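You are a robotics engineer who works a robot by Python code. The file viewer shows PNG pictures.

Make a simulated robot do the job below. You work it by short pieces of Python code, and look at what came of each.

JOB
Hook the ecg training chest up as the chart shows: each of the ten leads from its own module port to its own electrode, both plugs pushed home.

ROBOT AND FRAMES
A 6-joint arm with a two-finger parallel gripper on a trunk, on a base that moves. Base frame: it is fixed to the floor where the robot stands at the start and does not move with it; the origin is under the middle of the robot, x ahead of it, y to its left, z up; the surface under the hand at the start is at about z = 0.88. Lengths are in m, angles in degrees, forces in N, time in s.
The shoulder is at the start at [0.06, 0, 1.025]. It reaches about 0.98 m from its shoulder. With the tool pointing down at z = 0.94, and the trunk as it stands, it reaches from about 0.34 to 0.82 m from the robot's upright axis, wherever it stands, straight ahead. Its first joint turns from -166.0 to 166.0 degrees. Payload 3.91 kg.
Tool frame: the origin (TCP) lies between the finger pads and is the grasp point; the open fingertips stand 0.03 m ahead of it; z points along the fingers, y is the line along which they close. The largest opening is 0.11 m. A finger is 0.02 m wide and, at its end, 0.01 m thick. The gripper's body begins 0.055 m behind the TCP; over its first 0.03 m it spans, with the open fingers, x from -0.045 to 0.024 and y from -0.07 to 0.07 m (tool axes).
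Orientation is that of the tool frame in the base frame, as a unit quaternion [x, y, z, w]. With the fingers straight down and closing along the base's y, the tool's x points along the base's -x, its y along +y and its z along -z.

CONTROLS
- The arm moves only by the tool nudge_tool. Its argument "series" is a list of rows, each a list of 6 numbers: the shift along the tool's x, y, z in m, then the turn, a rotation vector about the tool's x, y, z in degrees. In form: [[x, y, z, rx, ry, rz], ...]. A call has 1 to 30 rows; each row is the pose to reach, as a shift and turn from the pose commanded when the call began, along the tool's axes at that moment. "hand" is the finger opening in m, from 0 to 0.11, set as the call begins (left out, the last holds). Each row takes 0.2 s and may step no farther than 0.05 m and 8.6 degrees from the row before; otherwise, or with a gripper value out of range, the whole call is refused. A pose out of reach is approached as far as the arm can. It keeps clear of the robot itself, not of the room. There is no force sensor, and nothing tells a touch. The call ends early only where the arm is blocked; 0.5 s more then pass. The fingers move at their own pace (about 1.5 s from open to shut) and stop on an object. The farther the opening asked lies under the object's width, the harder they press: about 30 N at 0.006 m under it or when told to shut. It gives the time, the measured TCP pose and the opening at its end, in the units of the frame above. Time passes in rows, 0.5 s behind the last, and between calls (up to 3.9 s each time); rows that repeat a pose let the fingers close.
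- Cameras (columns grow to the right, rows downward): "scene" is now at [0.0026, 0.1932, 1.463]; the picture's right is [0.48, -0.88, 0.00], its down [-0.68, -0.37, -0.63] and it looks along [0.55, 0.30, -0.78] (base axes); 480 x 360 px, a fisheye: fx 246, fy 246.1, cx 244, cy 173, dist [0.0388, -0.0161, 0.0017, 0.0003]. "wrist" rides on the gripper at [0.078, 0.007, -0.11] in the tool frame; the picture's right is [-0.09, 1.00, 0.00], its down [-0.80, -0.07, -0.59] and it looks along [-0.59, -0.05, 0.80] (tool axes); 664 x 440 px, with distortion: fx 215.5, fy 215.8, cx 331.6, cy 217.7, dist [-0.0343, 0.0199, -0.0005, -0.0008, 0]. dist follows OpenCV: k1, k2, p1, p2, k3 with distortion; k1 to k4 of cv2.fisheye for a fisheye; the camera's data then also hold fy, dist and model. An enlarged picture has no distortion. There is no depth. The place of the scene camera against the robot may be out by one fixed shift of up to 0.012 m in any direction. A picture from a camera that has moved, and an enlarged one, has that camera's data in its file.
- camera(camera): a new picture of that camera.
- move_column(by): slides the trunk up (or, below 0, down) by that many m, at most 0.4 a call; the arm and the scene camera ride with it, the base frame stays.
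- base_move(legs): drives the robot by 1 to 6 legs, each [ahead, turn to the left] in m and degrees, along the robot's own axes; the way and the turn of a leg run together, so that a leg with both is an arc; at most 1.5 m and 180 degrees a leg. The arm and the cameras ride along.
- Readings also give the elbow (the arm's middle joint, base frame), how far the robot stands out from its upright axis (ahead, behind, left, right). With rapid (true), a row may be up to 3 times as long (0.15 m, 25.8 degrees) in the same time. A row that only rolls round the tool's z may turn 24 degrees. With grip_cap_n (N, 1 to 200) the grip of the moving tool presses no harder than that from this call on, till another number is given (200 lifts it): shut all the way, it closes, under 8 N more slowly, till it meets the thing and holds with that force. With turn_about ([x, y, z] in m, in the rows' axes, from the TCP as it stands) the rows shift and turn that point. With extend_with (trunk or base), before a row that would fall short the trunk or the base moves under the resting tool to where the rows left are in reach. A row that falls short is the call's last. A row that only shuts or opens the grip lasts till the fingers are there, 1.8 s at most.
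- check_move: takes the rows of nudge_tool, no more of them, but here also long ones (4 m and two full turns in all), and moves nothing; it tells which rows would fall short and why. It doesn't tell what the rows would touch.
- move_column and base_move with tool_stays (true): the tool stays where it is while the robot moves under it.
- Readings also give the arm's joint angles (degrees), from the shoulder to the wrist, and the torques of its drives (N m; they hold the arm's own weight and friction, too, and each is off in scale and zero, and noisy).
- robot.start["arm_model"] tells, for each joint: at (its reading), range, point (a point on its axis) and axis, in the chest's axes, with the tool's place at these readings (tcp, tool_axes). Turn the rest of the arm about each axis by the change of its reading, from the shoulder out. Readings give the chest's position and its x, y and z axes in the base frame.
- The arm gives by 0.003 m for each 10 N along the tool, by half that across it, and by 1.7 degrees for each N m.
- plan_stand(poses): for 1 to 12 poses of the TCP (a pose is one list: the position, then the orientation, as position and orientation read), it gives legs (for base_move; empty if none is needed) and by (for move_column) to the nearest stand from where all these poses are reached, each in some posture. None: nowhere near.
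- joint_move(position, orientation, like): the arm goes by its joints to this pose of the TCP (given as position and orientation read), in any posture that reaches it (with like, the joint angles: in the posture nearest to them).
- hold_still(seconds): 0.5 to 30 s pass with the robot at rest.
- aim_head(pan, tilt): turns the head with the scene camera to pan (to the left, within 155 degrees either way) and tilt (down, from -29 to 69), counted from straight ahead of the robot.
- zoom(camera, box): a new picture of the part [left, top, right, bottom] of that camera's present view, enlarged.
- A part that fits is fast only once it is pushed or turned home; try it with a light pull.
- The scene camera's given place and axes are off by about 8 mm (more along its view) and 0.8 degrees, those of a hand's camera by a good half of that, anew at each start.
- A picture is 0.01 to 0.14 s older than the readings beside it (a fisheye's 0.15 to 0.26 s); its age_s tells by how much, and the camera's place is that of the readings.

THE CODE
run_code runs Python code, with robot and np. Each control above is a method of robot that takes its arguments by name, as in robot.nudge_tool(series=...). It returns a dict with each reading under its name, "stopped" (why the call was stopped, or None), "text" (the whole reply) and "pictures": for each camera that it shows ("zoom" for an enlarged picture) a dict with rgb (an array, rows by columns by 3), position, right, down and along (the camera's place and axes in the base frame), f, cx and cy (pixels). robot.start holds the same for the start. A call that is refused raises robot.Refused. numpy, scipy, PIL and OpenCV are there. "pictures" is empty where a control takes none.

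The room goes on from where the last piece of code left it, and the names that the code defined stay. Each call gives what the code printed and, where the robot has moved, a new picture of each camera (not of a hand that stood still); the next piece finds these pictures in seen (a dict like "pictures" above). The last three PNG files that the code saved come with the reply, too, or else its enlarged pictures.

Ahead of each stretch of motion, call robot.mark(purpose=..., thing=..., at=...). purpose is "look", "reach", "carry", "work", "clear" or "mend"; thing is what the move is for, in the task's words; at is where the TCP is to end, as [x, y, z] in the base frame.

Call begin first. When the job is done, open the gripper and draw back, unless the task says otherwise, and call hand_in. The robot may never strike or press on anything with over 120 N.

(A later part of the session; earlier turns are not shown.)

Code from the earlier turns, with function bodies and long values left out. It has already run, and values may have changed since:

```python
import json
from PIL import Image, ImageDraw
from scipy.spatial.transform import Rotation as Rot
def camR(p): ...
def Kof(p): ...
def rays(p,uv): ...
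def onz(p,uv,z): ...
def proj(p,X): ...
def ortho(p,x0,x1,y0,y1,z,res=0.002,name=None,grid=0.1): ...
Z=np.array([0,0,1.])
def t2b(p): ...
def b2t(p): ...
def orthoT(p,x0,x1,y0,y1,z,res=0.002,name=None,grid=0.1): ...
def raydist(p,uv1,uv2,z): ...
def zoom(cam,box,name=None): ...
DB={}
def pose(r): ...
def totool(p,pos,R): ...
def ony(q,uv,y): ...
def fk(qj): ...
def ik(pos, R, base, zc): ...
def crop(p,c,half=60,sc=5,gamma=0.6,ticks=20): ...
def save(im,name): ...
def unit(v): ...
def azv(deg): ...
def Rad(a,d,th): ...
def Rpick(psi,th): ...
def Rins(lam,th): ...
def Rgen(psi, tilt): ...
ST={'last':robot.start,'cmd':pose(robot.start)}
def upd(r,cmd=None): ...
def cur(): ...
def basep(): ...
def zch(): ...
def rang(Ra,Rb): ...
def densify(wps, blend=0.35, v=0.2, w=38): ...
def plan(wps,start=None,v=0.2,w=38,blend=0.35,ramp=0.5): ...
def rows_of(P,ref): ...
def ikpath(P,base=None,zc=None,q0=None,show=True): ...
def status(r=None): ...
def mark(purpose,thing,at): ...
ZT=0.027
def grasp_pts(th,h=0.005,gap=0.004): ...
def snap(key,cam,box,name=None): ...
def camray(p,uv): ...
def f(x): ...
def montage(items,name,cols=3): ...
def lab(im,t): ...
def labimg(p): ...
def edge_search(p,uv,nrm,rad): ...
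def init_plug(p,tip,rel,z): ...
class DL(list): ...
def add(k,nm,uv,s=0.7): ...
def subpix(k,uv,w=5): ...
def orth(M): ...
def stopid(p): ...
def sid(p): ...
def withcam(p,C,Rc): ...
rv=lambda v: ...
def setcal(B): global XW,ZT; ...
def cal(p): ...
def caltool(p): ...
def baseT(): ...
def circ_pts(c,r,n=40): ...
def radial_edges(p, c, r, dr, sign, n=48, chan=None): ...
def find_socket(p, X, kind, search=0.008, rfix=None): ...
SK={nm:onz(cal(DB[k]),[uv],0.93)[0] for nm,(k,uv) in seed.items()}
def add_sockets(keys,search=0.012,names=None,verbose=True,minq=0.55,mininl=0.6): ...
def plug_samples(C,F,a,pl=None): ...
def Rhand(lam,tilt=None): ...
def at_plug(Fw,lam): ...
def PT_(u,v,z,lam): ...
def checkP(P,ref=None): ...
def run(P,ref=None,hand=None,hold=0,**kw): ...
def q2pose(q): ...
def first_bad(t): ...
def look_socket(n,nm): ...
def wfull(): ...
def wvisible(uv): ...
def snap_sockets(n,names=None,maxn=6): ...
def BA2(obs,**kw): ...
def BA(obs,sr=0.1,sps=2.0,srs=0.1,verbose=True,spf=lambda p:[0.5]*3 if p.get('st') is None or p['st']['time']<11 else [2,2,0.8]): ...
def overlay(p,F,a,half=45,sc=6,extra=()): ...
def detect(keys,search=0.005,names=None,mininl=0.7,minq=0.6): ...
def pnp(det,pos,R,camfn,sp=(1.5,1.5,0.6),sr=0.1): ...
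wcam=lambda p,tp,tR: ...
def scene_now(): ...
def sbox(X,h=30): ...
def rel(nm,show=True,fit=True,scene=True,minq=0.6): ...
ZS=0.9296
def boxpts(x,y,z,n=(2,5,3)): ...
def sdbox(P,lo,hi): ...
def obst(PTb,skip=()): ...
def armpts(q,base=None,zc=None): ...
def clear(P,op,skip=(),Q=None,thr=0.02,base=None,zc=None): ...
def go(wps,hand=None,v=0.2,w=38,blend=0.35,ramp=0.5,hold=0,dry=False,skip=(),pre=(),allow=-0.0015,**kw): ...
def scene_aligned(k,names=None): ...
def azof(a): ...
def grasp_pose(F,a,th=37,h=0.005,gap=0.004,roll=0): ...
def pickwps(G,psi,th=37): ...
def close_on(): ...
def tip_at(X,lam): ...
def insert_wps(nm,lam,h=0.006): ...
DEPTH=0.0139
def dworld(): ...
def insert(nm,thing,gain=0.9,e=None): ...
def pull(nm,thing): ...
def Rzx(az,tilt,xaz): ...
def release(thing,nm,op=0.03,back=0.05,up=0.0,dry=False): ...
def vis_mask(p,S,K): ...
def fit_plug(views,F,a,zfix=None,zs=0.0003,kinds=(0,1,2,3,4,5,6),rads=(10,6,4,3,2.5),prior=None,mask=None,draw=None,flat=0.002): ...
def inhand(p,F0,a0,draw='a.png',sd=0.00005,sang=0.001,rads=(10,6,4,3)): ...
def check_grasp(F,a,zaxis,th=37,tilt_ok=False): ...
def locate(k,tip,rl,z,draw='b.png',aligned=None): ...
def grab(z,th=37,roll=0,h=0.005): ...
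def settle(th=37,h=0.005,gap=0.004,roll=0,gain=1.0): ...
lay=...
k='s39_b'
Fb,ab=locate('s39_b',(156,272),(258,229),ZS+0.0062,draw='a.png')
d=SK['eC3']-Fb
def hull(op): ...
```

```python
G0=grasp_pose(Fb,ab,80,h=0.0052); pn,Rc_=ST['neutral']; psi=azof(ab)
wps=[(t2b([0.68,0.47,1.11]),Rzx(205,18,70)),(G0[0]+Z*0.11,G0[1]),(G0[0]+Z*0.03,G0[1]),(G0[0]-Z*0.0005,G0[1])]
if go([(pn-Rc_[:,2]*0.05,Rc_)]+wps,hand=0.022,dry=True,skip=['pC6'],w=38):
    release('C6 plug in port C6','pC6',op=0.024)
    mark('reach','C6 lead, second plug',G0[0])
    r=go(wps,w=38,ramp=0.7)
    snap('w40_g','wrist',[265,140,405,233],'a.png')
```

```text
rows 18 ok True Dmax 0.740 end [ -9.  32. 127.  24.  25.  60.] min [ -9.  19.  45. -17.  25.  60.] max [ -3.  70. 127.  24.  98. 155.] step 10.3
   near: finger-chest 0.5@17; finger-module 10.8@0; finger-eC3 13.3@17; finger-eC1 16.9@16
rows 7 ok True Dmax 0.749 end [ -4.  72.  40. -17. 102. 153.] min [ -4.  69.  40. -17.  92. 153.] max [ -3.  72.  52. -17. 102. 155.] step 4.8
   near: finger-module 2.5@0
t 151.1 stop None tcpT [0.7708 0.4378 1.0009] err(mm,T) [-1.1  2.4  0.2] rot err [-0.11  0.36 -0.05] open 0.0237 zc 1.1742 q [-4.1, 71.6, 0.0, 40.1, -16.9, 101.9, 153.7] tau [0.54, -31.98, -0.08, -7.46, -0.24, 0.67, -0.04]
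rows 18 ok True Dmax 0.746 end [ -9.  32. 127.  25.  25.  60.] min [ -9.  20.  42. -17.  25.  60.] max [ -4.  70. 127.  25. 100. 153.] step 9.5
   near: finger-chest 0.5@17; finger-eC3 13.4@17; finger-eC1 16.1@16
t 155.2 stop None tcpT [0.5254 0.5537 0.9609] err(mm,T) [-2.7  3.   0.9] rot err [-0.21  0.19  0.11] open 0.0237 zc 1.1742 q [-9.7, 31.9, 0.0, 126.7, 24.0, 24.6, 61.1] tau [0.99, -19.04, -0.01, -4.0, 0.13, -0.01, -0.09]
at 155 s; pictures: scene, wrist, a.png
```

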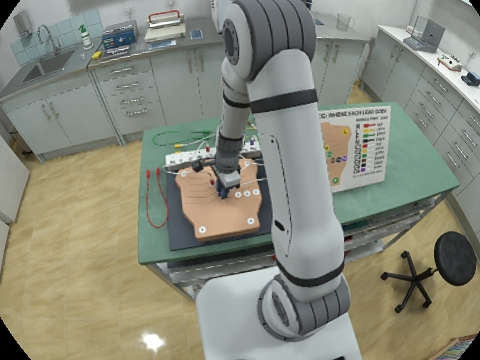

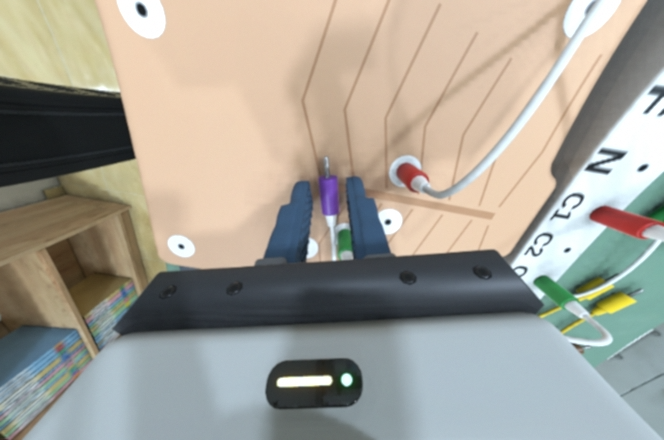

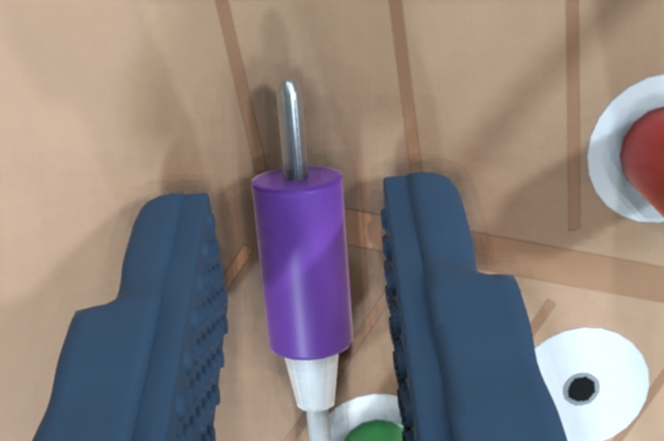

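```python
Fe=t2b([0.456,0.557,ZS+0.0062]); n=13; P=[]
for k in range(1,n+1):
    t=k/n; s=t*t*(3-2*t); s2=np.clip((t-0.15)/0.85,0,1); s2=s2*s2*(3-2*s2)
    g=grasp_pose(Fb+(Fe-Fb)*s,ab,80-43*s2,h=0.0052); P.append((g[0]-Z*0.0005,g[1]))
ok,Q=ikpath(P); clear(P,0.016,Q=Q); print(checkP(P))
mark('work','C6 lead, second plug: slide it clear of the C3 plug',P[-1][0])
r=run(P,hand=0.016)
F1,a1_=check_grasp(Fe,ab,ZS+0.0062)
```

```text
rows 13 ok True Dmax 0.413 end [ 12.  43. 129.  57.  57.   8.] min [ -9.  32. 127.  25.  24.   8.] max [ 12.  43. 130.  57.  57.  60.] step 8.5
   near: finger-chest 0.5@0; finger-eC3 10.4@4; arm-chart 14.1@12; block-chest 18.8@12; body-eC3 19.3@11
(True, 'every row is in reach')
t 158.2 stop None tcpT [0.4628 0.5241 0.9553] err(mm,T) [-2.4 -1.5  0.3] rot err [0.25 0.21 0.12] open 0.0157 zc 1.1742 q [12.2, 43.3, 0.0, 128.8, 56.6, 57.3, 8.4] tau [0.75, -19.42, -0.02, -1.8, 0.01, 0.59, -0.06]
#40 plug [0.455  0.5552 0.9358] az 106.7 {'med': 0.46, 'inl': 15, 'n': 24} z by size 0.9264
   offset from nominal grasp mm: along -0.7 down -0.2 side 1.3; yaw -0.3 corner above surface 1.1
at 158 s; pictures: scene, wrist, a.png
```

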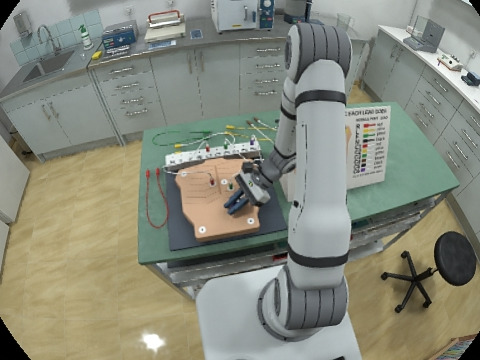

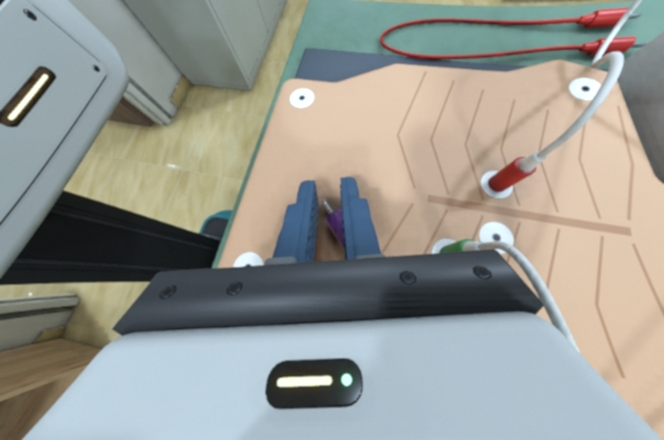

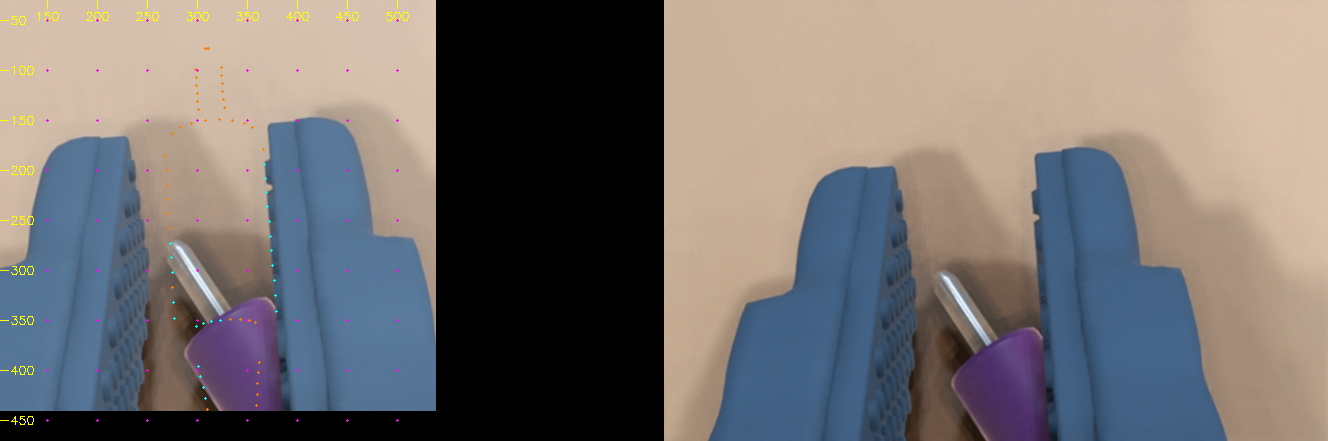

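```python
p=snap('w41_g','wrist',[280,185,390,258]); w=cal(p); uv=proj(w,onz(cal(DB['w40_g']),[(273,271),(322,350)],ZS+0.0062)); X=onz(w,uv,ZS+0.0062); a=unit(X[0]-X[1]); F=X[0]-a*0.0136
def mk(p,S,K):
    uv=proj(p,S); return np.where(uv[:,0]>proj(p,cur()[0]+cur()[1]@[0,0.0065,0.02])[0][0],0,np.where(K==1,0.4,1.0))
Fb,ab,info=fit_plug([w],F,a,zfix=ZS+0.0062,zs=0.0001,mask=mk,rads=(14,8,5,3),draw='a.png'); print(b2t(Fb),azof(ab),info)
for th,daz in [(37,0),(37,-15),(42,-15),(45,0),(45,-12),(48,0)]:
    a2=azv(azof(ab)+daz); G=grasp_pose(Fb-ab*0.016+a2*0.016,a2,th); print(th,daz,end=''); clear([G],0.028,thr=0.03,Q=ikpath([G],show=False)[1])
snap('s41_g','scene',[205,170,275,240],'b.png')
```

```text
[0.4624 0.5305 0.9358] 134.88062031586875 {'med': 0.25, 'inl': 31, 'n': 31}
37 0Traceback (most recent call last):
  File "code80", line 7, in <module>
    a2=azv(azof(ab)+daz); G=grasp_pose(Fb-ab*0.016+a2*0.016,a2,th); print(th,daz,end=''); clear([G],0.028,thr=0.03,Q=ikpath([G],show=False)[1])
                                                                                                                     ~~~~~~^^^^^^^^^^^^^^^^
  File "code11", line 53, in ikpath
    sols,D=ik(p,R,base,zc); Dm=max(Dm,D)
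           ~~^^^^^^^^^^^^^
  File "code8", line 20, in ik
    R3=Rot.from_rotvec([0,0,az]).as_matrix()@Rot.from_rotvec([0,q2+q4,0]).as_matrix()
                                             ~~~~~~~~~~~~~~~^^^^^^^^^^^^^
ValueError: setting an array element with a sequence. The requested array has an inhomogeneous shape after 1 dimensions. The detected shape was (3,) + inhomogeneous part.
at 158 s; pictures: a.png
```

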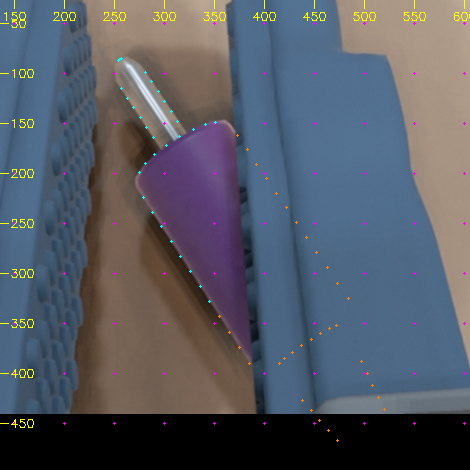

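```python
def ik(pos,R,base,zc,L1=np.hypot(0.0378,0.3999),L2=np.hypot(0.0379,0.37),a1=np.arctan2(0.0378,0.3999),a2=np.arctan2(0.0379,0.37)):
    h=np.radians(base[2]); Rb=Rot.from_rotvec([0,0,h]).as_matrix()
    p=(np.array(pos)-[base[0],base[1],zc])@Rb; Rl=Rb.T@R
    w=p-0.205*Rl[:,2]-[0.06,0,0.0002]
    az=np.arctan2(w[1],w[0]); r=np.hypot(w[0],w[1]); D=np.hypot(r,w[2])
    c=(D*D-L1*L1-L2*L2)/(2*L1*L2)
    if abs(c)>1: return [],D
    b=np.arccos(c); q4=b+a1+a2
    q2=np.arctan2(r,w[2])-np.arctan2(L2*np.sin(b),L1+L2*np.cos(b))-a1
    R3=Rot.from_rotvec([0,0,az]).as_matrix()@Rot.from_rotvec([0,q2+q4,0]).as_matrix()
    e=Rot.from_matrix(R3.T@Rl).as_euler('ZYZ',degrees=True)
    wrap=lambda x:(x+180)%360-180
    return [np.array([-np.degrees(az),np.degrees(q2),0,np.degrees(q4),e[0],e[1],e[2]]),np.array([-np.degrees(az),np.degrees(q2),0,np.degrees(q4),wrap(e[0]+180),-e[1],wrap(e[2]+180)])],D
for th,daz in [(37,0),(37,-15),(42,-15),(45,0),(45,-12),(48,0)]:
    ag=azv(azof(ab)+daz); G=grasp_pose(Fb-ab*0.016+ag*0.016,ag,th); print(th,daz,end=''); clear([G],0.028,thr=0.03,Q=ikpath([G],show=False)[1])
snap('s41_g','scene',[205,170,275,240],'b.png')
```

```text
37 0   near: arm-chart -16.7@0; wrist-chart -2.8@0; finger-chest 1.2@0; finger-eC3 13.4@0; body-eC3 14.1@0; block-chest 19.4@0
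37 -15   near: arm-chart -29.8@0; wrist-chart -2.9@0; finger-chest 1.2@0; block-chest 19.4@0; finger-eC3 24.0@0; body-eC3 26.3@0
42 -15   near: arm-chart -13.1@0; wrist-chart -2.7@0; finger-chest 1.2@0; finger-eC3 24.0@0; body-eC3 26.3@0; block-chest 27.6@0
45 0   near: wrist-chart -3.3@0; arm-chart 0.7@0; finger-chest 1.2@0; finger-eC3 14.1@0; body-eC3 16.6@0
45 -12   near: arm-chart -4.9@0; wrist-chart -3.8@0; finger-chest 1.2@0; finger-eC3 22.2@0; body-eC3 24.8@0
48 0   near: finger-chest 1.2@0; wrist-chart 8.0@0; arm-chart 9.6@0; finger-eC3 14.8@0; body-eC3 17.1@0
at 158 s; pictures: b.png
```

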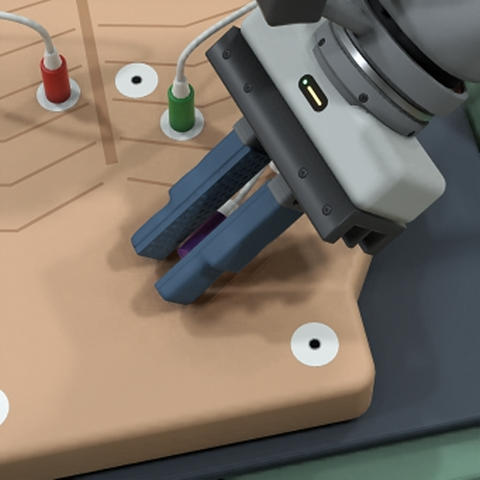

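```python
THg=49; G=grasp_pose(Fb,ab,THg); pc,Rc_=ST['cmd']
wps=[(pc+Z*0.022,Rc_),(G[0]+Z*0.025,G[1]),(G[0]-Z*0.0008,G[1])]
mark('mend','C6 lead, second plug',G[0])
r=go(wps,hand=0.028,v=0.08,w=25,ramp=0.4,blend=0.45)
F1,a1_=check_grasp(Fb,ab,ZS+0.0062,THg)
```

```text
rows 11 ok True Dmax 0.455 end [  5.  41. 119.  31.  57.  15.] min [  5.  38. 119.  30.  57.   9.] max [ 12.  43. 129.  56.  59.  16.] step 4.1
   near: finger-chest 0.4@10; wrist-chart 11.1@5; arm-chart 11.2@5; finger-eC3 15.0@10; body-eC3 16.9@10
t 160.7 stop None tcpT [0.4819 0.51   0.9592] err(mm,T) [-1.7  0.7  1.3] rot err [-0.17  0.18 -0.09] open 0.028 zc 1.1742 q [4.6, 41.3, 0.0, 119.5, 30.6, 56.8, 15.1] tau [0.32, -21.09, -0.07, -3.34, 0.35, 0.65, -0.1]
#41 plug [0.466  0.5324 0.9351] az 131.5 {'med': 0.49, 'inl': 43, 'n': 51} z by size 0.9345
   offset from nominal grasp mm: along -2.9 down 1.2 side 4.6; yaw 3.3 corner above surface 2.6
at 161 s; pictures: scene, wrist, a.png
```

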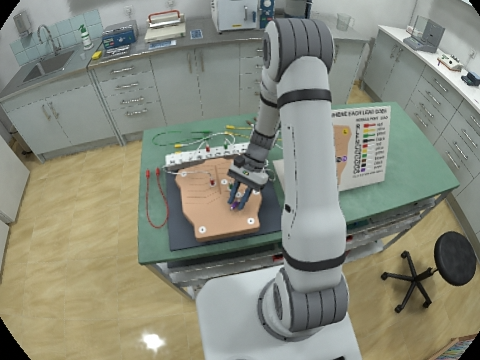

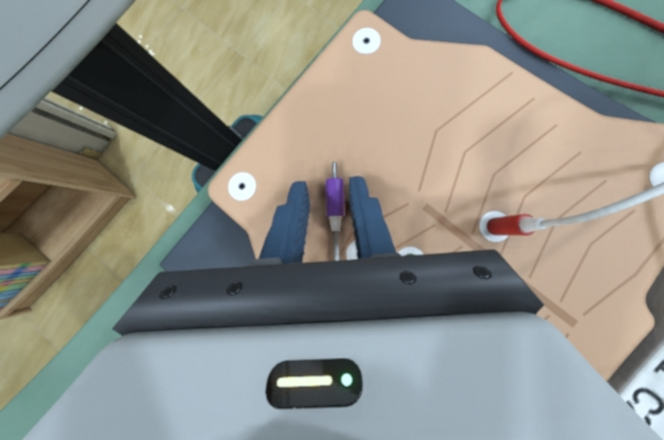

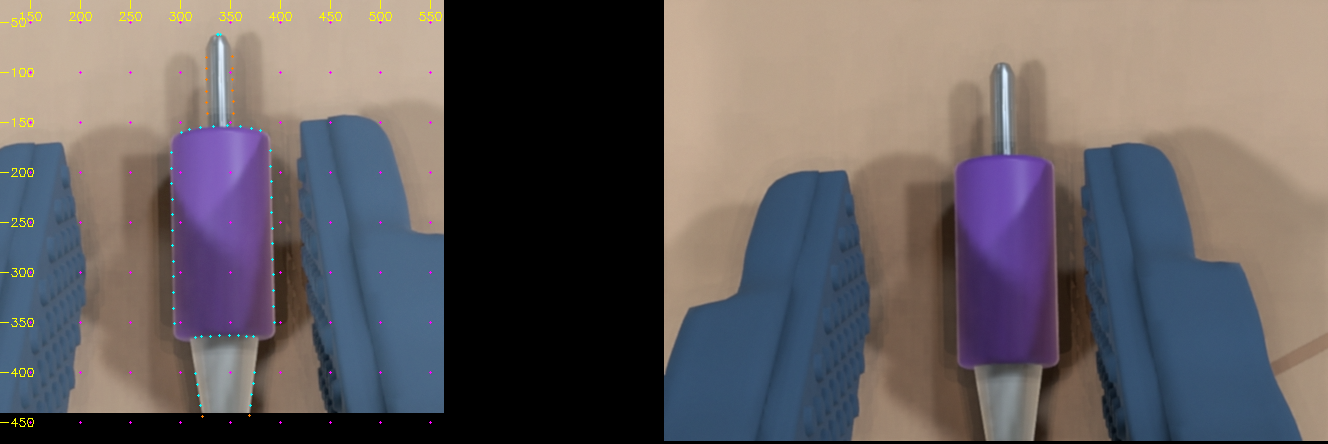

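```python
g=ST['g']; ag=azv(134.5); g['F']=g['F']-g['a']*0.016+ag*0.016; g['a']=ag; g['yaw']=0
settle(th=THg,gain=0.85); check_grasp(F1,a1_,ZS+0.0062,THg); o=ST['g']['off']
if abs(o[0])<0.002 and o[1]<0.0018 and abs(o[2])<0.003:
    close_on(); pc,Rc_=ST['cmd']
    wps=[(pc+Z*0.04,Rc_),(t2b([0.47,0.48,1.04]),Rgen(128,-10))]+insert_wps('eC6',120)
    go(wps,v=0.12,w=30,ramp=0.7,dry=True)
```

```text
t 161.3 stop None tcpT [0.4855 0.5089 0.9581] err(mm,T) [-1.9 -0.7  1.2] rot err [-0.17  0.18 -0.09] open 0.028 zc 1.1742 q [4.5, 41.6, 0.0, 118.9, 30.6, 57.0, 15.2] tau [0.98, -21.42, 0.11, -3.46, 0.25, 0.68, -0.08]
#42 plug [0.4662 0.5313 0.9354] az 131.7 {'med': 0.49, 'inl': 46, 'n': 53} z by size 0.9350
   offset from nominal grasp mm: along -0.5 down -0.2 side 2.2; yaw 3.1 corner above surface 1.2
t 162.1 stop None tcpT [0.4858 0.5088 0.958 ] err(mm,T) [-1.6 -0.9  1.1] rot err [-0.04  0.23  0.13] open 0.0114 zc 1.1742 q [4.5, 41.7, 0.0, 118.8, 30.4, 57.1, 15.2] tau [1.0, -21.77, -0.05, -3.04, 0.24, 0.63, -0.07]
in hand [ 0.0079 -0.0001  0.0369] [0.7549 0.0032 0.6559] {'med': 0.25, 'inl': 26, 'n': 32} along 0.1 down -0.2 finger low corner above face 4.1
rows 22 ok False Dmax 0.459 end [-26.  35. 140. -89.  49. 173.] min [-26.  14. 119. -89.  23.  15.] max [  5.  41. 142.  30.  60. 173.] step 18.1
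   near: finger-chest 2.7@0; wrist-chart 10.0@0; arm-chart 12.1@0; finger-eC3 19.9@0
at 162 s; pictures: scene, wrist, a.png
```

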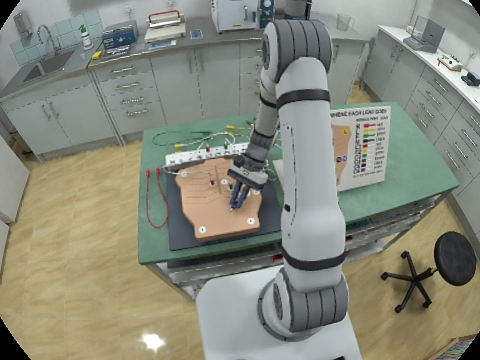

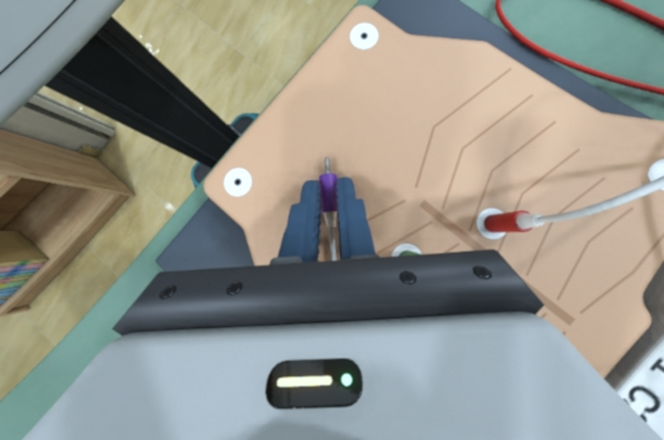

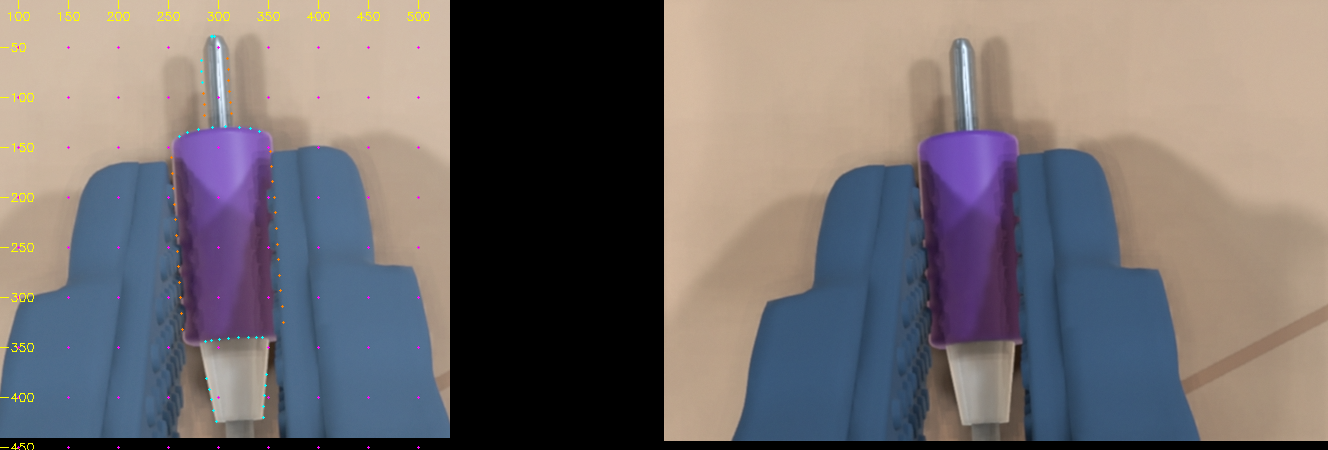

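```python
def scan(nm,lams,zcs=None,base=None):
    for zc in zcs or [zch()]:
        for lam in lams:
            g=tip_at(SK[nm]-Z*DEPTH,lam); sols,D=ik(*g,base if base is not None else basep(),zc)
            print('zc %.2f lam %d D %.3f'%(zc,lam,D),[s[[0,1,3,4,5,6]].round(0).tolist() for s in sols[:1]],end=''); clear([g],0.014,thr=0.035,Q=np.array(sols[:1]) if sols else None,base=base,zc=zc,skip=[nm])
scan('eC6',[105,110,115,120,135,150,180,-150,-130],[1.174,1.08])
```

```text
zc 1.17 lam 105 D 0.386 [[-26.0, 40.0, 132.0, -72.0, 51.0, 169.0]]   near: finger-chest 3.7@0; body-eC3 7.2@0; cam-chest 15.0@0; finger-eC3 20.6@0
zc 1.17 lam 110 D 0.371 [[-26.0, 40.0, 134.0, -78.0, 50.0, 172.0]]   near: finger-chest 3.7@0; body-eC3 10.0@0; cam-chest 15.0@0; finger-eC3 24.6@0
zc 1.17 lam 115 D 0.356 [[-26.0, 39.0, 137.0, -85.0, 49.0, 174.0]]   near: finger-chest 3.7@0; cam-chest 15.0@0; body-eC3 15.1@0; finger-eC3 29.0@0
zc 1.17 lam 120 D 0.341 [[-26.0, 39.0, 139.0, -92.0, 49.0, 177.0]]   near: finger-chest 3.7@0; cam-chest 15.0@0; body-eC3 19.6@0; finger-eC3 33.5@0
zc 1.17 lam 135 D 0.297 [[-25.0, 38.0, 146.0, -114.0, 51.0, -175.0]]   near: finger-chest 3.7@0; cam-chest 15.0@0; body-eC3 34.1@0
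zc 1.17 lam 150 D 0.259 [[-20.0, 38.0, 152.0, -136.0, 56.0, -170.0]]   near: finger-chest 3.7@0; cam-chest 15.0@0
zc 1.17 lam 180 D 0.223 [[2.0, 40.0, 158.0, 179.0, 67.0, 179.0]]   near: finger-chest 3.7@0
zc 1.17 lam -150 D 0.262 [[22.0, 38.0, 152.0, 134.0, 56.0, 170.0]]   near: finger-chest 3.7@0
zc 1.17 lam -130 D 0.316 [[28.0, 38.0, 143.0, 104.0, 49.0, 178.0]]   near: finger-chest 3.7@0; body-chart 16.7@0
zc 1.08 lam 105 D 0.378 [[-26.0, 26.0, 133.0, -63.0, 56.0, 154.0]]   near: finger-chest 3.7@0; body-eC3 7.2@0; cam-chest 15.0@0; finger-eC3 20.6@0
zc 1.08 lam 110 D 0.362 [[-26.0, 24.0, 136.0, -68.0, 54.0, 155.0]]   near: finger-chest 3.7@0; body-eC3 10.0@0; cam-chest 15.0@0; finger-eC3 24.6@0
zc 1.08 lam 115 D 0.347 [[-26.0, 23.0, 138.0, -73.0, 52.0, 156.0]]   near: finger-chest 3.7@0; cam-chest 15.0@0; body-eC3 15.1@0; finger-eC3 29.0@0
zc 1.08 lam 120 D 0.331 [[-26.0, 22.0, 141.0, -79.0, 50.0, 157.0]]   near: finger-chest 3.7@0; cam-chest 15.0@0; body-eC3 19.6@0; finger-eC3 33.5@0
zc 1.08 lam 135 D 0.286 [[-25.0, 19.0, 148.0, -99.0, 46.0, 163.0]]   near: finger-chest 3.7@0; cam-chest 15.0@0; body-eC3 34.1@0
zc 1.08 lam 150 D 0.246 [[-20.0, 16.0, 154.0, -123.0, 44.0, 170.0]]   near: finger-chest 3.7@0; cam-chest 15.0@0
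zc 1.08 lam 180 D 0.208 [[2.0, 14.0, 160.0, 178.0, 44.0, 180.0]]   near: finger-chest 3.7@0
zc 1.08 lam -150 D 0.250 [[22.0, 17.0, 154.0, 120.0, 44.0, -169.0]]   near: finger-chest 3.7@0
zc 1.08 lam -130 D 0.306 [[28.0, 20.0, 145.0, 89.0, 48.0, -161.0]]   near: finger-chest 3.7@0; body-chart 16.7@0
at 162 s; pictures: none, as the robot has not moved
```

```python
pc,Rc_=ST['cmd']
mark('carry','C6 lead to electrode C6',tip_at(SK['eC6']-Z*DEPTH,122)[0])
r=go([(pc+Z*0.04,Rc_),(t2b([0.48,0.49,1.10]),Rgen(130,15))],v=0.13,w=30,ramp=0.5)
r=upd(robot.move_column(by=-0.09,tool_stays=True)); status()
wps=[tip_at(SK['eC6']+t2b([-0.01,0.005,0.08]),124)]+insert_wps('eC6',122)
r=go(wps,v=0.12,w=30,ramp=0.6)
e=rel('eC6')
```

```text
rows 9 ok True Dmax 0.458 end [  0.  12. 128.  15.  51.  39.] min [  0.  12. 119.  15.  51.  15.] max [  5.  41. 128.  30.  60.  39.] step 5.2
   near: finger-chest 4.2@0; wrist-chart 10.6@0; arm-chart 12.4@0
t 164.3 stop None tcpT [0.4806 0.4897 1.1019] err(mm,T) [ 0.6 -0.3  1.9] rot err [-0.18  0.21  0.15] open 0.0113 zc 1.1742 q [-0.1, 11.8, 0.0, 128.1, 14.6, 50.8, 39.8] tau [0.59, -13.58, 0.05, -5.76, 0.3, 0.32, -0.08]
t 166.3 stop None tcpT [0.4808 0.4894 1.1016] err(mm,T) [0. 0. 0.] rot err [0. 0. 0.] open 0.0113 zc 1.0876 q [-0.1, 3.7, 0.0, 122.0, 12.5, 64.8, 43.7] tau [0.58, -11.72, -0.08, -6.88, 0.36, 0.16, -0.06]
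rows 17 ok True Dmax 0.439 end [-26.  20. 142. -79.  50. 155.] min [-27.  -1. 122. -79.  44.  44.] max [  0.  20. 142.  12.  64. 155.] step 10.9
   near: nothing
t 170.4 stop None tcpT [0.5022 0.4632 0.9785] err(mm,T) [ 0.2 -0.2 -0.8] rot err [ 0.03 -0.04  0.01] open 0.0113 zc 1.0876 q [-26.4, 19.6, 0.0, 141.5, -79.3, 49.9, 154.9] tau [0.91, -14.4, 0.07, -3.81, -0.31, 0.7, 0.0]
#44 pnp ['eF', 'eC4', 'eC5', 'eC2', 'eC6'] corr [ 1.38 -0.33  1.32] sd [0.07 0.07 0.06] res max 1.2 | inhand d [-0.03  0.06 -0.03] [ 0.    -0.004 -0.   ] {'med': 0.3, 'inl': 29, 'n': 36}
   TIP-HOLE mm [ 1.53 -0.45  6.55] axis tilt [-0.3  -0.06]
at 171 s; pictures: scene, wrist, a.png
```

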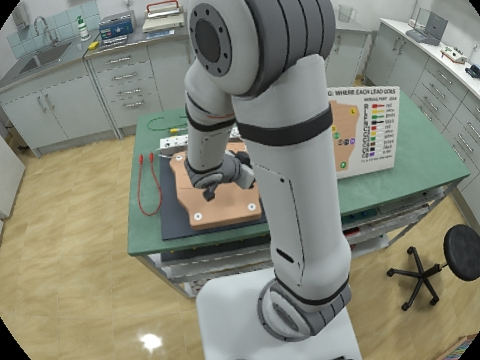

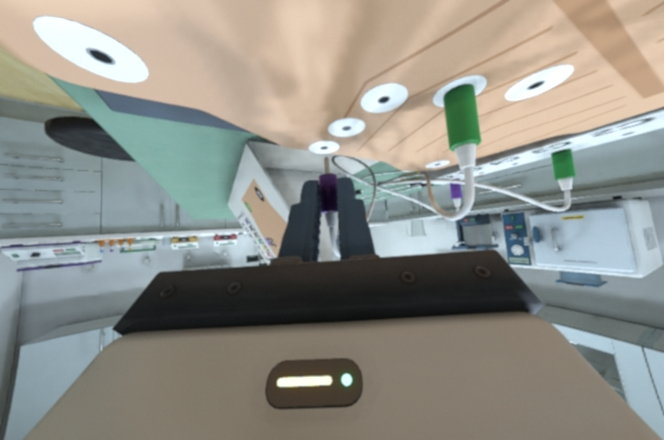

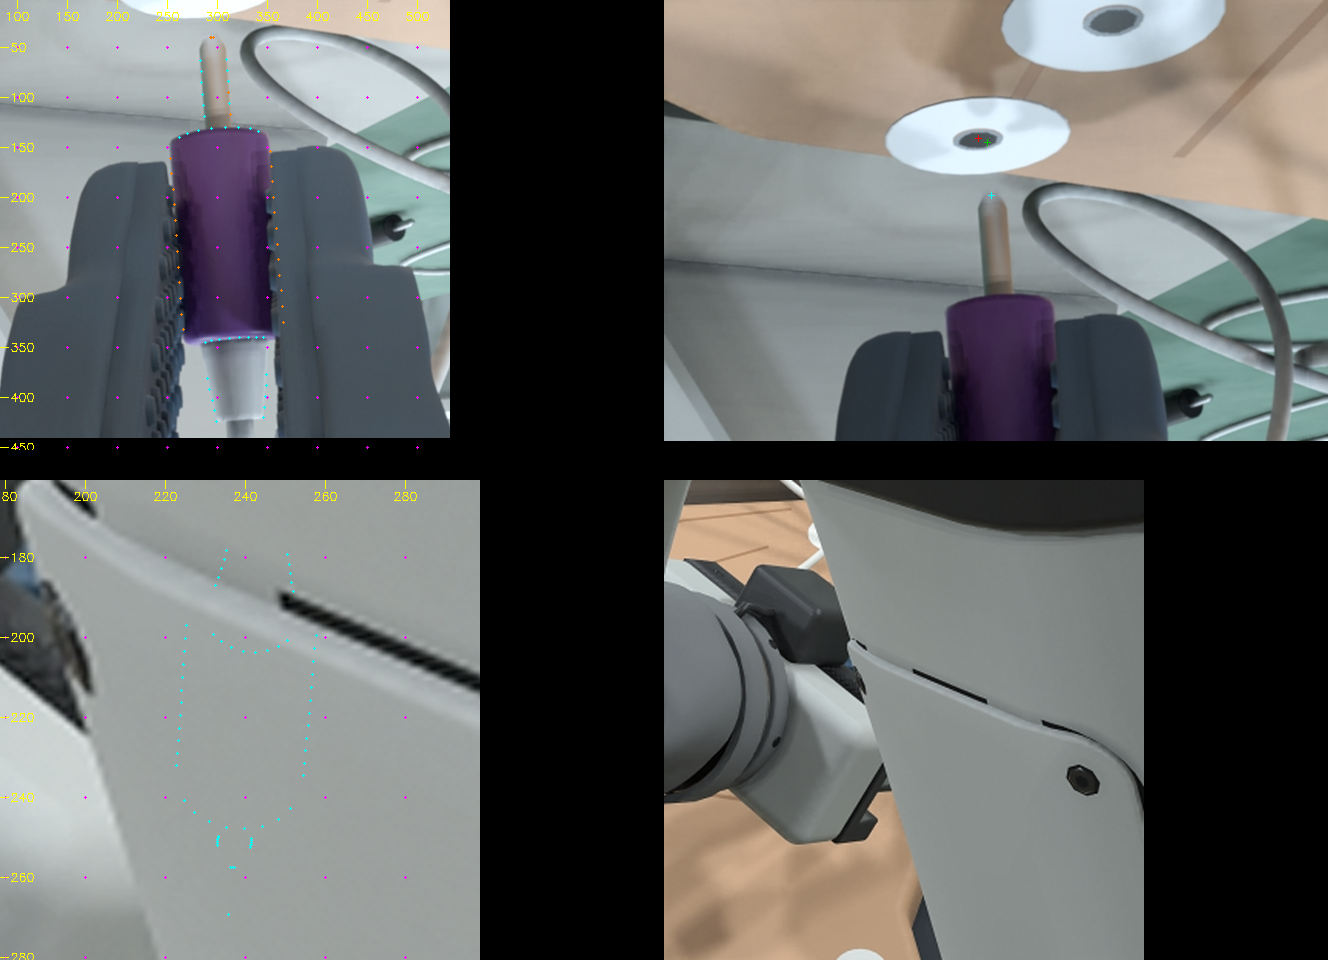

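```python
insert('eC6','C6 plug in electrode C6')
```

```text
t 172.1 stop None tcpT [0.5006 0.4635 0.9662] err(mm,T) [-0.1 -0.3  0.5] rot err [-0.16 -0.29  0.29] open 0.0113 zc 1.0876 q [-26.9, 22.0, 0.0, 141.9, -81.4, 49.8, 158.8] tau [0.56, -14.0, -0.08, -2.42, 0.28, -0.01, -0.07]
   depth after first feed 5.7 mm
t 173.1 stop None tcpT [0.5003 0.464  0.9584] err(mm,T) [-0.4  0.1  5.4] rot err [-0.73 -0.82  0.24] open 0.0113 zc 1.0888 q [-27.2, 23.7, 0.0, 142.0, -83.2, 50.3, 161.6] tau [-0.08, -7.5, 0.03, 0.48, 1.49, -2.39, -0.13]
#45 pnp ['eF', 'eC4', 'eC5', 'eC2'] corr [0.76 0.3  0.61] sd [0.07 0.09 0.09] res max 0.3 | inhand d [-0.21  0.04 -0.18] [ 0.    -0.003 -0.   ] {'med': 0.87, 'inl': 15, 'n': 25}
   TIP-HOLE mm [ -0.35   0.36 -13.56] axis tilt [ 0.65 -0.81]
t 174.0 stop None tcpT [0.5015 0.4628 0.9576] err(mm,T) [ 0.9 -1.  -3. ] rot err [-0.07 -0.09  0.12] open 0.0113 zc 1.0869 q [-26.7, 23.0, 0.0, 141.9, -82.3, 49.4, 160.0] tau [0.7, -16.07, 0.03, -2.98, -0.01, 1.01, -0.01]
#46 pnp ['eC4', 'eC5', 'eC2'] corr [0.03 1.03 1.75] sd [0.27 0.11 0.14] res max 0.4 | inhand d [-0.12  0.06 -0.1 ] [ 0.    -0.004 -0.   ] {'med': 0.44, 'inl': 15, 'n': 26}
   TIP-HOLE mm [ -0.36   0.43 -13.72] axis tilt [-0.1  -0.17]
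   PULL: rose -0.16 mm
at 174 s; pictures: scene, wrist, a.png
```

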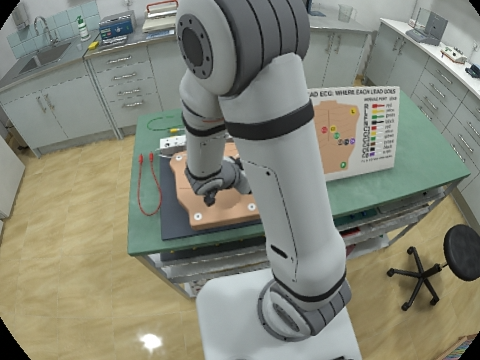

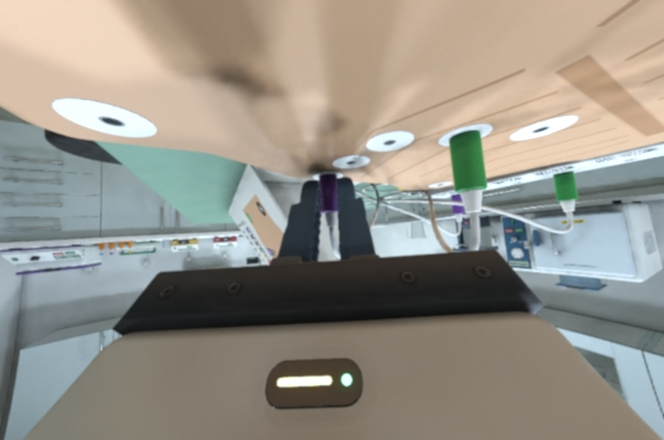

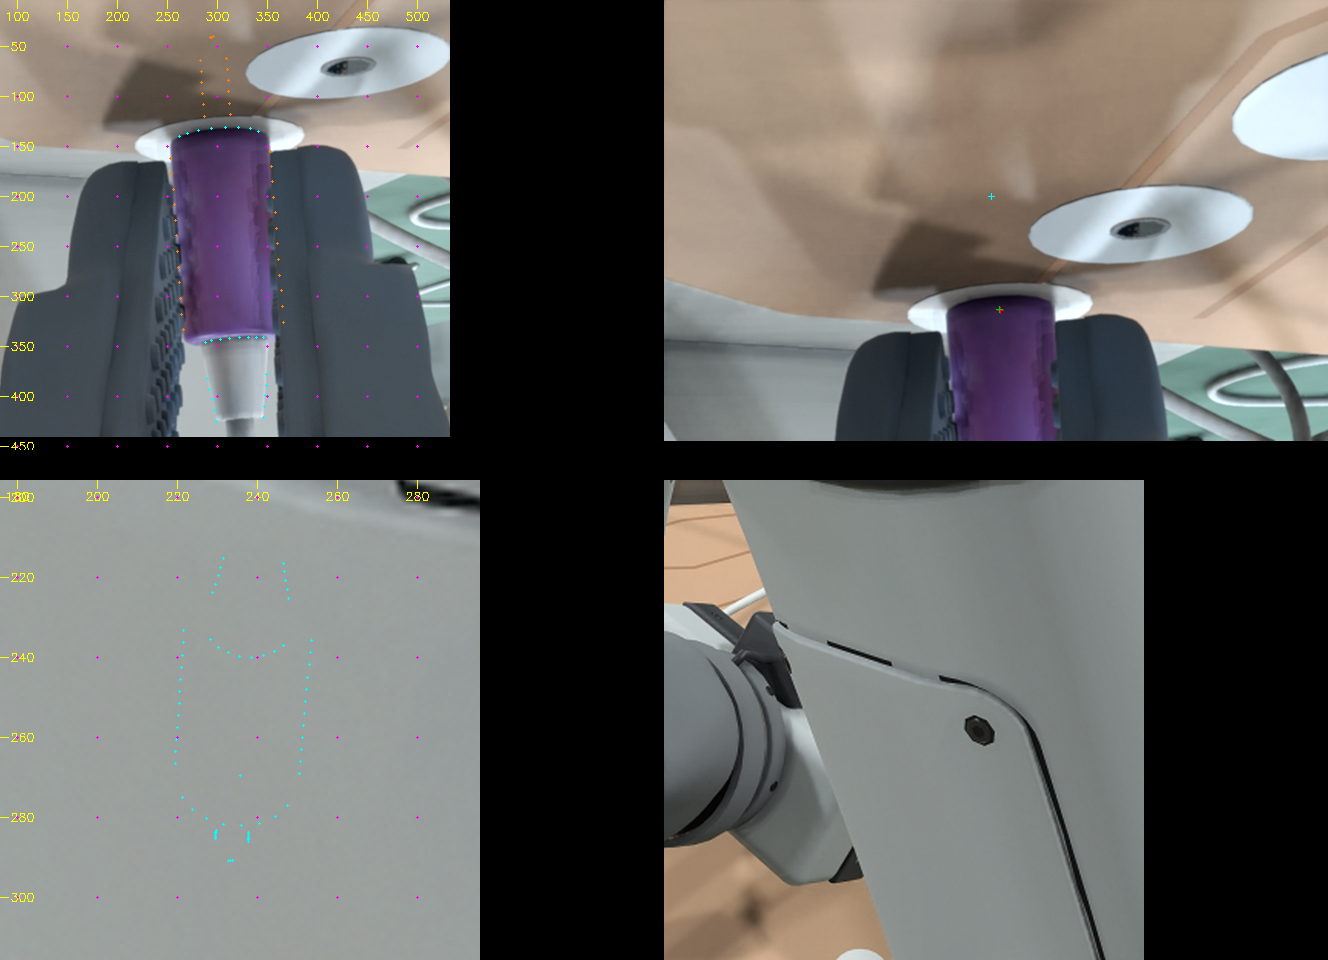

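```python
release('C6 plug in electrode C6','eC6')
trav=(t2b([0.47,0.36,1.27]),Rgen(180,0))
mark('clear','C6 plug in electrode C6',trav[0])
r=go([(t2b([0.46,0.47,1.12]),Rgen(140,-20)),trav],v=0.2,ramp=0.6)
S=scene_now(); orthoT(S,-0.6,2.6,-1.2,2.8,0.0,res=0.005,name='a.png',grid=0.5)
snap('s47_all','scene',[120,105,300,265],'b.png')
s=cal(DB['s22_all']); print(b2t(onz(s,[(13,474),(45,46),(470,383)],0.88)))
```

```text
rows 7 ok True Dmax 0.325 end [-33.  17. 142. -72.  53. 153.] min [-33.  17. 142. -82.  49. 153.] max [-26.  23. 142. -72.  53. 160.] step 4.0
   near: finger-chest 2.7@0; cam-chest 14.0@0
t 175.8 stop None tcpT [0.4788 0.4975 0.9909] err(mm,T) [-2.   1.6 -0.3] rot err [ 0.04 -0.12  0.2 ] open 0.0303 zc 1.0872 q [-33.6, 17.4, 0.0, 142.0, -71.8, 52.6, 153.7] tau [0.47, -13.46, 0.0, -4.24, -0.16, 0.82, -0.08]
rows 14 ok True Dmax 0.524 end [ 15.  -8. 106.  -0.  82. -15.] min [-33. -14. 106. -71.  42. -15.] max [ 15.  16. 143.  -0.  82. 151.] step 20.4
   near: nothing
t 178.9 stop None tcpT [0.4707 0.3592 1.2701] err(mm,T) [ 0.7 -0.8  0.1] rot err [-0.11  0.02  0.17] open 0.0303 zc 1.0872 q [14.7, -7.9, 0.0, 105.8, 0.0, 82.2, -14.9] tau [0.54, -8.13, -0.13, -8.25, -0.03, 0.05, 0.0]
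[[0.3523 0.8546 0.88  ]
 [0.978  0.8578 0.88  ]
 [0.3525 0.3927 0.88  ]]
at 179 s; pictures: scene, wrist, a.png, b.png
```

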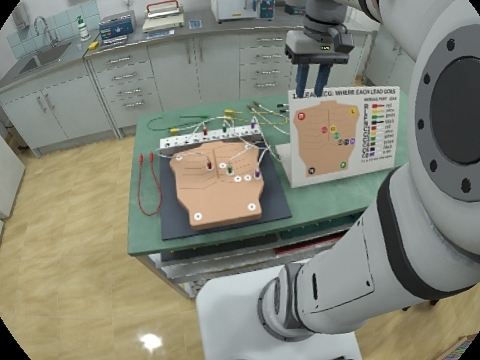

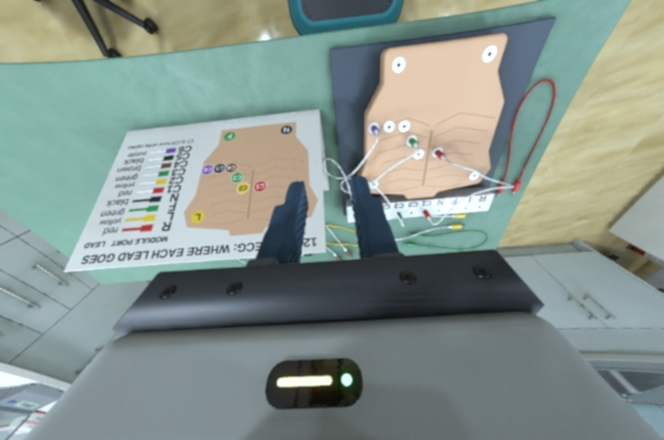

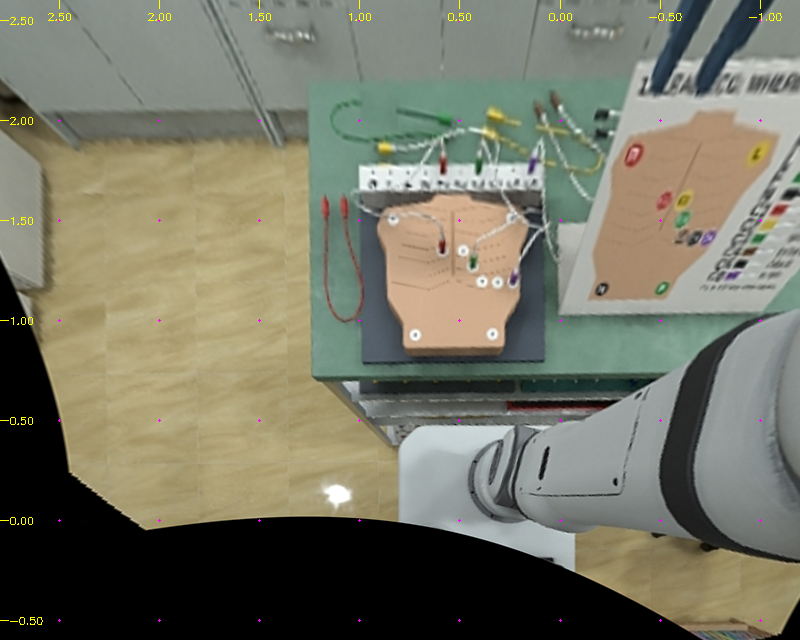

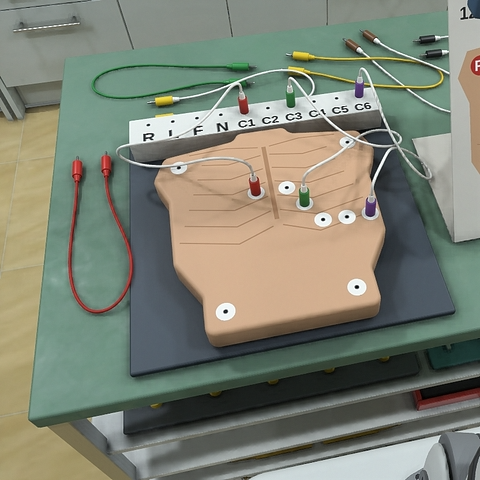

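```python
import glob
fs=sorted(glob.glob('pics/*wrist*')); print(len(fs),fs[:3],fs[-3:])
im=Image.open(fs[-1]); print(im.info)
```

```text
104 ['pics/000_wrist.json', 'pics/000_wrist.png', 'pics/001_wrist.json'] ['pics/553_wrist.png', 'pics/560_wrist.json', 'pics/560_wrist.png']
{}
at 179 s; pictures: none, as the robot has not moved
```

```python
def loadpic(f):
    j=json.load(open(f.replace('.png','.json'))); j={k:(np.array(v) if isinstance(v,list) else v) for k,v in j.items()}; j['rgb']=np.array(Image.open(f).convert('RGB')); return j
ws=[f for f in fs if f.endswith('png')]; L_=[loadpic(f) for f in ws]
for f,p in zip(ws,L_): print(f[5:8],b2t(p['position']).round(2),b2t(p['along']).round(2),end=' | ')
```

```text
000 [0.35 0.05 1.25] [ 0.53 -0.26 -0.8 ] | 001 [0.35 0.05 1.25] [ 0.53 -0.26 -0.8 ] | 026 [0.35 0.05 1.25] [ 0.53 -0.26 -0.8 ] | 029 [ 0.42 -0.22  1.21] [ 0.23 -0.09 -0.97] | 041 [ 0.55 -0.3   1.08] [-0.29 -0.05 -0.96] | 050 [ 0.56 -0.29  1.04] [-0.29 -0.05 -0.96] | 053 [ 0.56 -0.29  1.04] [-0.29 -0.05 -0.96] | 057 [ 0.23 -0.14  1.52] [ 0.88 -0.38 -0.29] | 058 [ 0.23 -0.14  1.52] [ 0.88 -0.38 -0.29] | 070 [0.25 0.41 1.52] [ 0.96 -0.01 -0.29] | 077 [0.33 0.4  1.52] [ 0.96 -0.04 -0.29] | 087 [0.38 0.41 1.46] [ 0.5   0.82 -0.28] | 092 [0.38 0.41 1.46] [ 0.5   0.82 -0.28] | 094 [0.38 0.41 1.46] [ 0.5   0.82 -0.28] | 106 [0.38 0.41 1.46] [ 0.5   0.82 -0.28] | 114 [0.38 0.41 1.46] [ 0.5   0.82 -0.28] | 116 [0.38 0.41 1.46] [ 0.5   0.82 -0.28] | 144 [0.38 0.41 1.46] [ 0.5   0.82 -0.28] | 151 [0.38 0.41 1.46] [ 0.5   0.82 -0.28] | 210 [0.38 0.41 1.46] [ 0.5   0.82 -0.28] | 223 [0.72 0.43 1.04] [ 0.05  0.96 -0.28] | 245 [0.72 0.43 1.02] [ 0.05  0.96 -0.28] | 256 [0.72 0.43 1.01] [ 0.05  0.96 -0.28] | 267 [0.72 0.43 1.  ] [ 0.05  0.96 -0.27] | 286 [0.72 0.43 1.  ]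 [ 0.05  0.96 -0.28] | 290 [0.72 0.43 1.  ] [ 0.05  0.96 -0.28] | 296 [0.5  0.6  1.09] [-0.2  -0.22 -0.96] | 299 [0.51 0.61 1.08] [-0.2  -0.21 -0.96] | 313 [0.52 0.44 1.02] [ 0.37  0.88 -0.29] | 333 [0.52 0.44 1.  ] [ 0.37  0.88 -0.29] | 335 [0.52 0.44 1.  ] [ 0.37  0.88 -0.29] | 342 [0.39 0.23 1.04] [-0.03  0.29 -0.96] | 348 [0.39 0.24 1.04] [-0.03  0.26 -0.97] | 352 [0.45 0.72 1.46] [ 0.11 -0.95 -0.3 ] | 371 [0.86 0.59 1.02] [-0.82 -0.52 -0.25] | 393 [0.85 0.59 1.  ] [-0.82 -0.52 -0.25] | 400 [0.46 0.55 1.08] [-0.29  0.05 -0.96] | 406 [0.46 0.55 1.08] [-0.29  0.05 -0.96] | 418 [0.46 0.65 1.02] [ 0.51 -0.81 -0.29] | 438 [0.46 0.65 1.  ] [ 0.51 -0.81 -0.29] | 446 [0.4  0.07 1.04] [-0.06  0.29 -0.96] | 452 [0.4  0.07 1.03] [-0.06  0.29 -0.96] | 456 [0.47 0.73 1.46] [ 0.12 -0.95 -0.29] | 473 [0.86 0.48 1.02] [-0.84 -0.47 -0.28] | 495 [0.86 0.48 1.  ] [-0.84 -0.47 -0.28] | 502 [0.52 0.61 1.08] [ 0.07 -0.44 -0.89] | 506 [0.48 0.49 1.08] [-0.13  0.26 -0.96] | 512 [0.5  0.5  1.09] [-0.1   0.02 -1.  ] | 518 [0.5  0.5  1.09] [-0.1   0.02 -1.  ] | 533 [0.44 0.58 0.99] [ 0.49 -0.87 -0.08] | 553 [0.43 0.58 0.97] [ 0.49 -0.87 -0.08] | 560 [0.39 0.37 1.38] [ 0.59 -0.05 -0.8 ] |
at 179 s; pictures: none, as the robot has not moved
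```

```python
def orthoF(p,z=0.0):
    q=dict(p)
    for k in ['position','right','down','along']: q[k]=b2t(p[k])
    im=ortho(q,-1.6,1.2,-1.0,2.6,z,res=0.006,grid=0.5)
    xs=np.arange(1.2,-1.6,-0.006); ys=np.arange(2.6,-1.0,-0.006); Xg,Yg=np.meshgrid(xs,ys,indexing='ij'); c=(np.stack([Xg,Yg,0*Xg],-1)-q['position'])@camR(q)
    im[(c[...,2]<=0)|(np.hypot(c[...,0],c[...,1])>2*c[...,2])]//=4; return im
pk={f[5:8]:p for f,p in zip(ws,L_)}
montage([orthoF(pk[k]) for k in ['400','296','342','446']],'a.png',2)
```

```text
at 179 s; pictures: a.png
```

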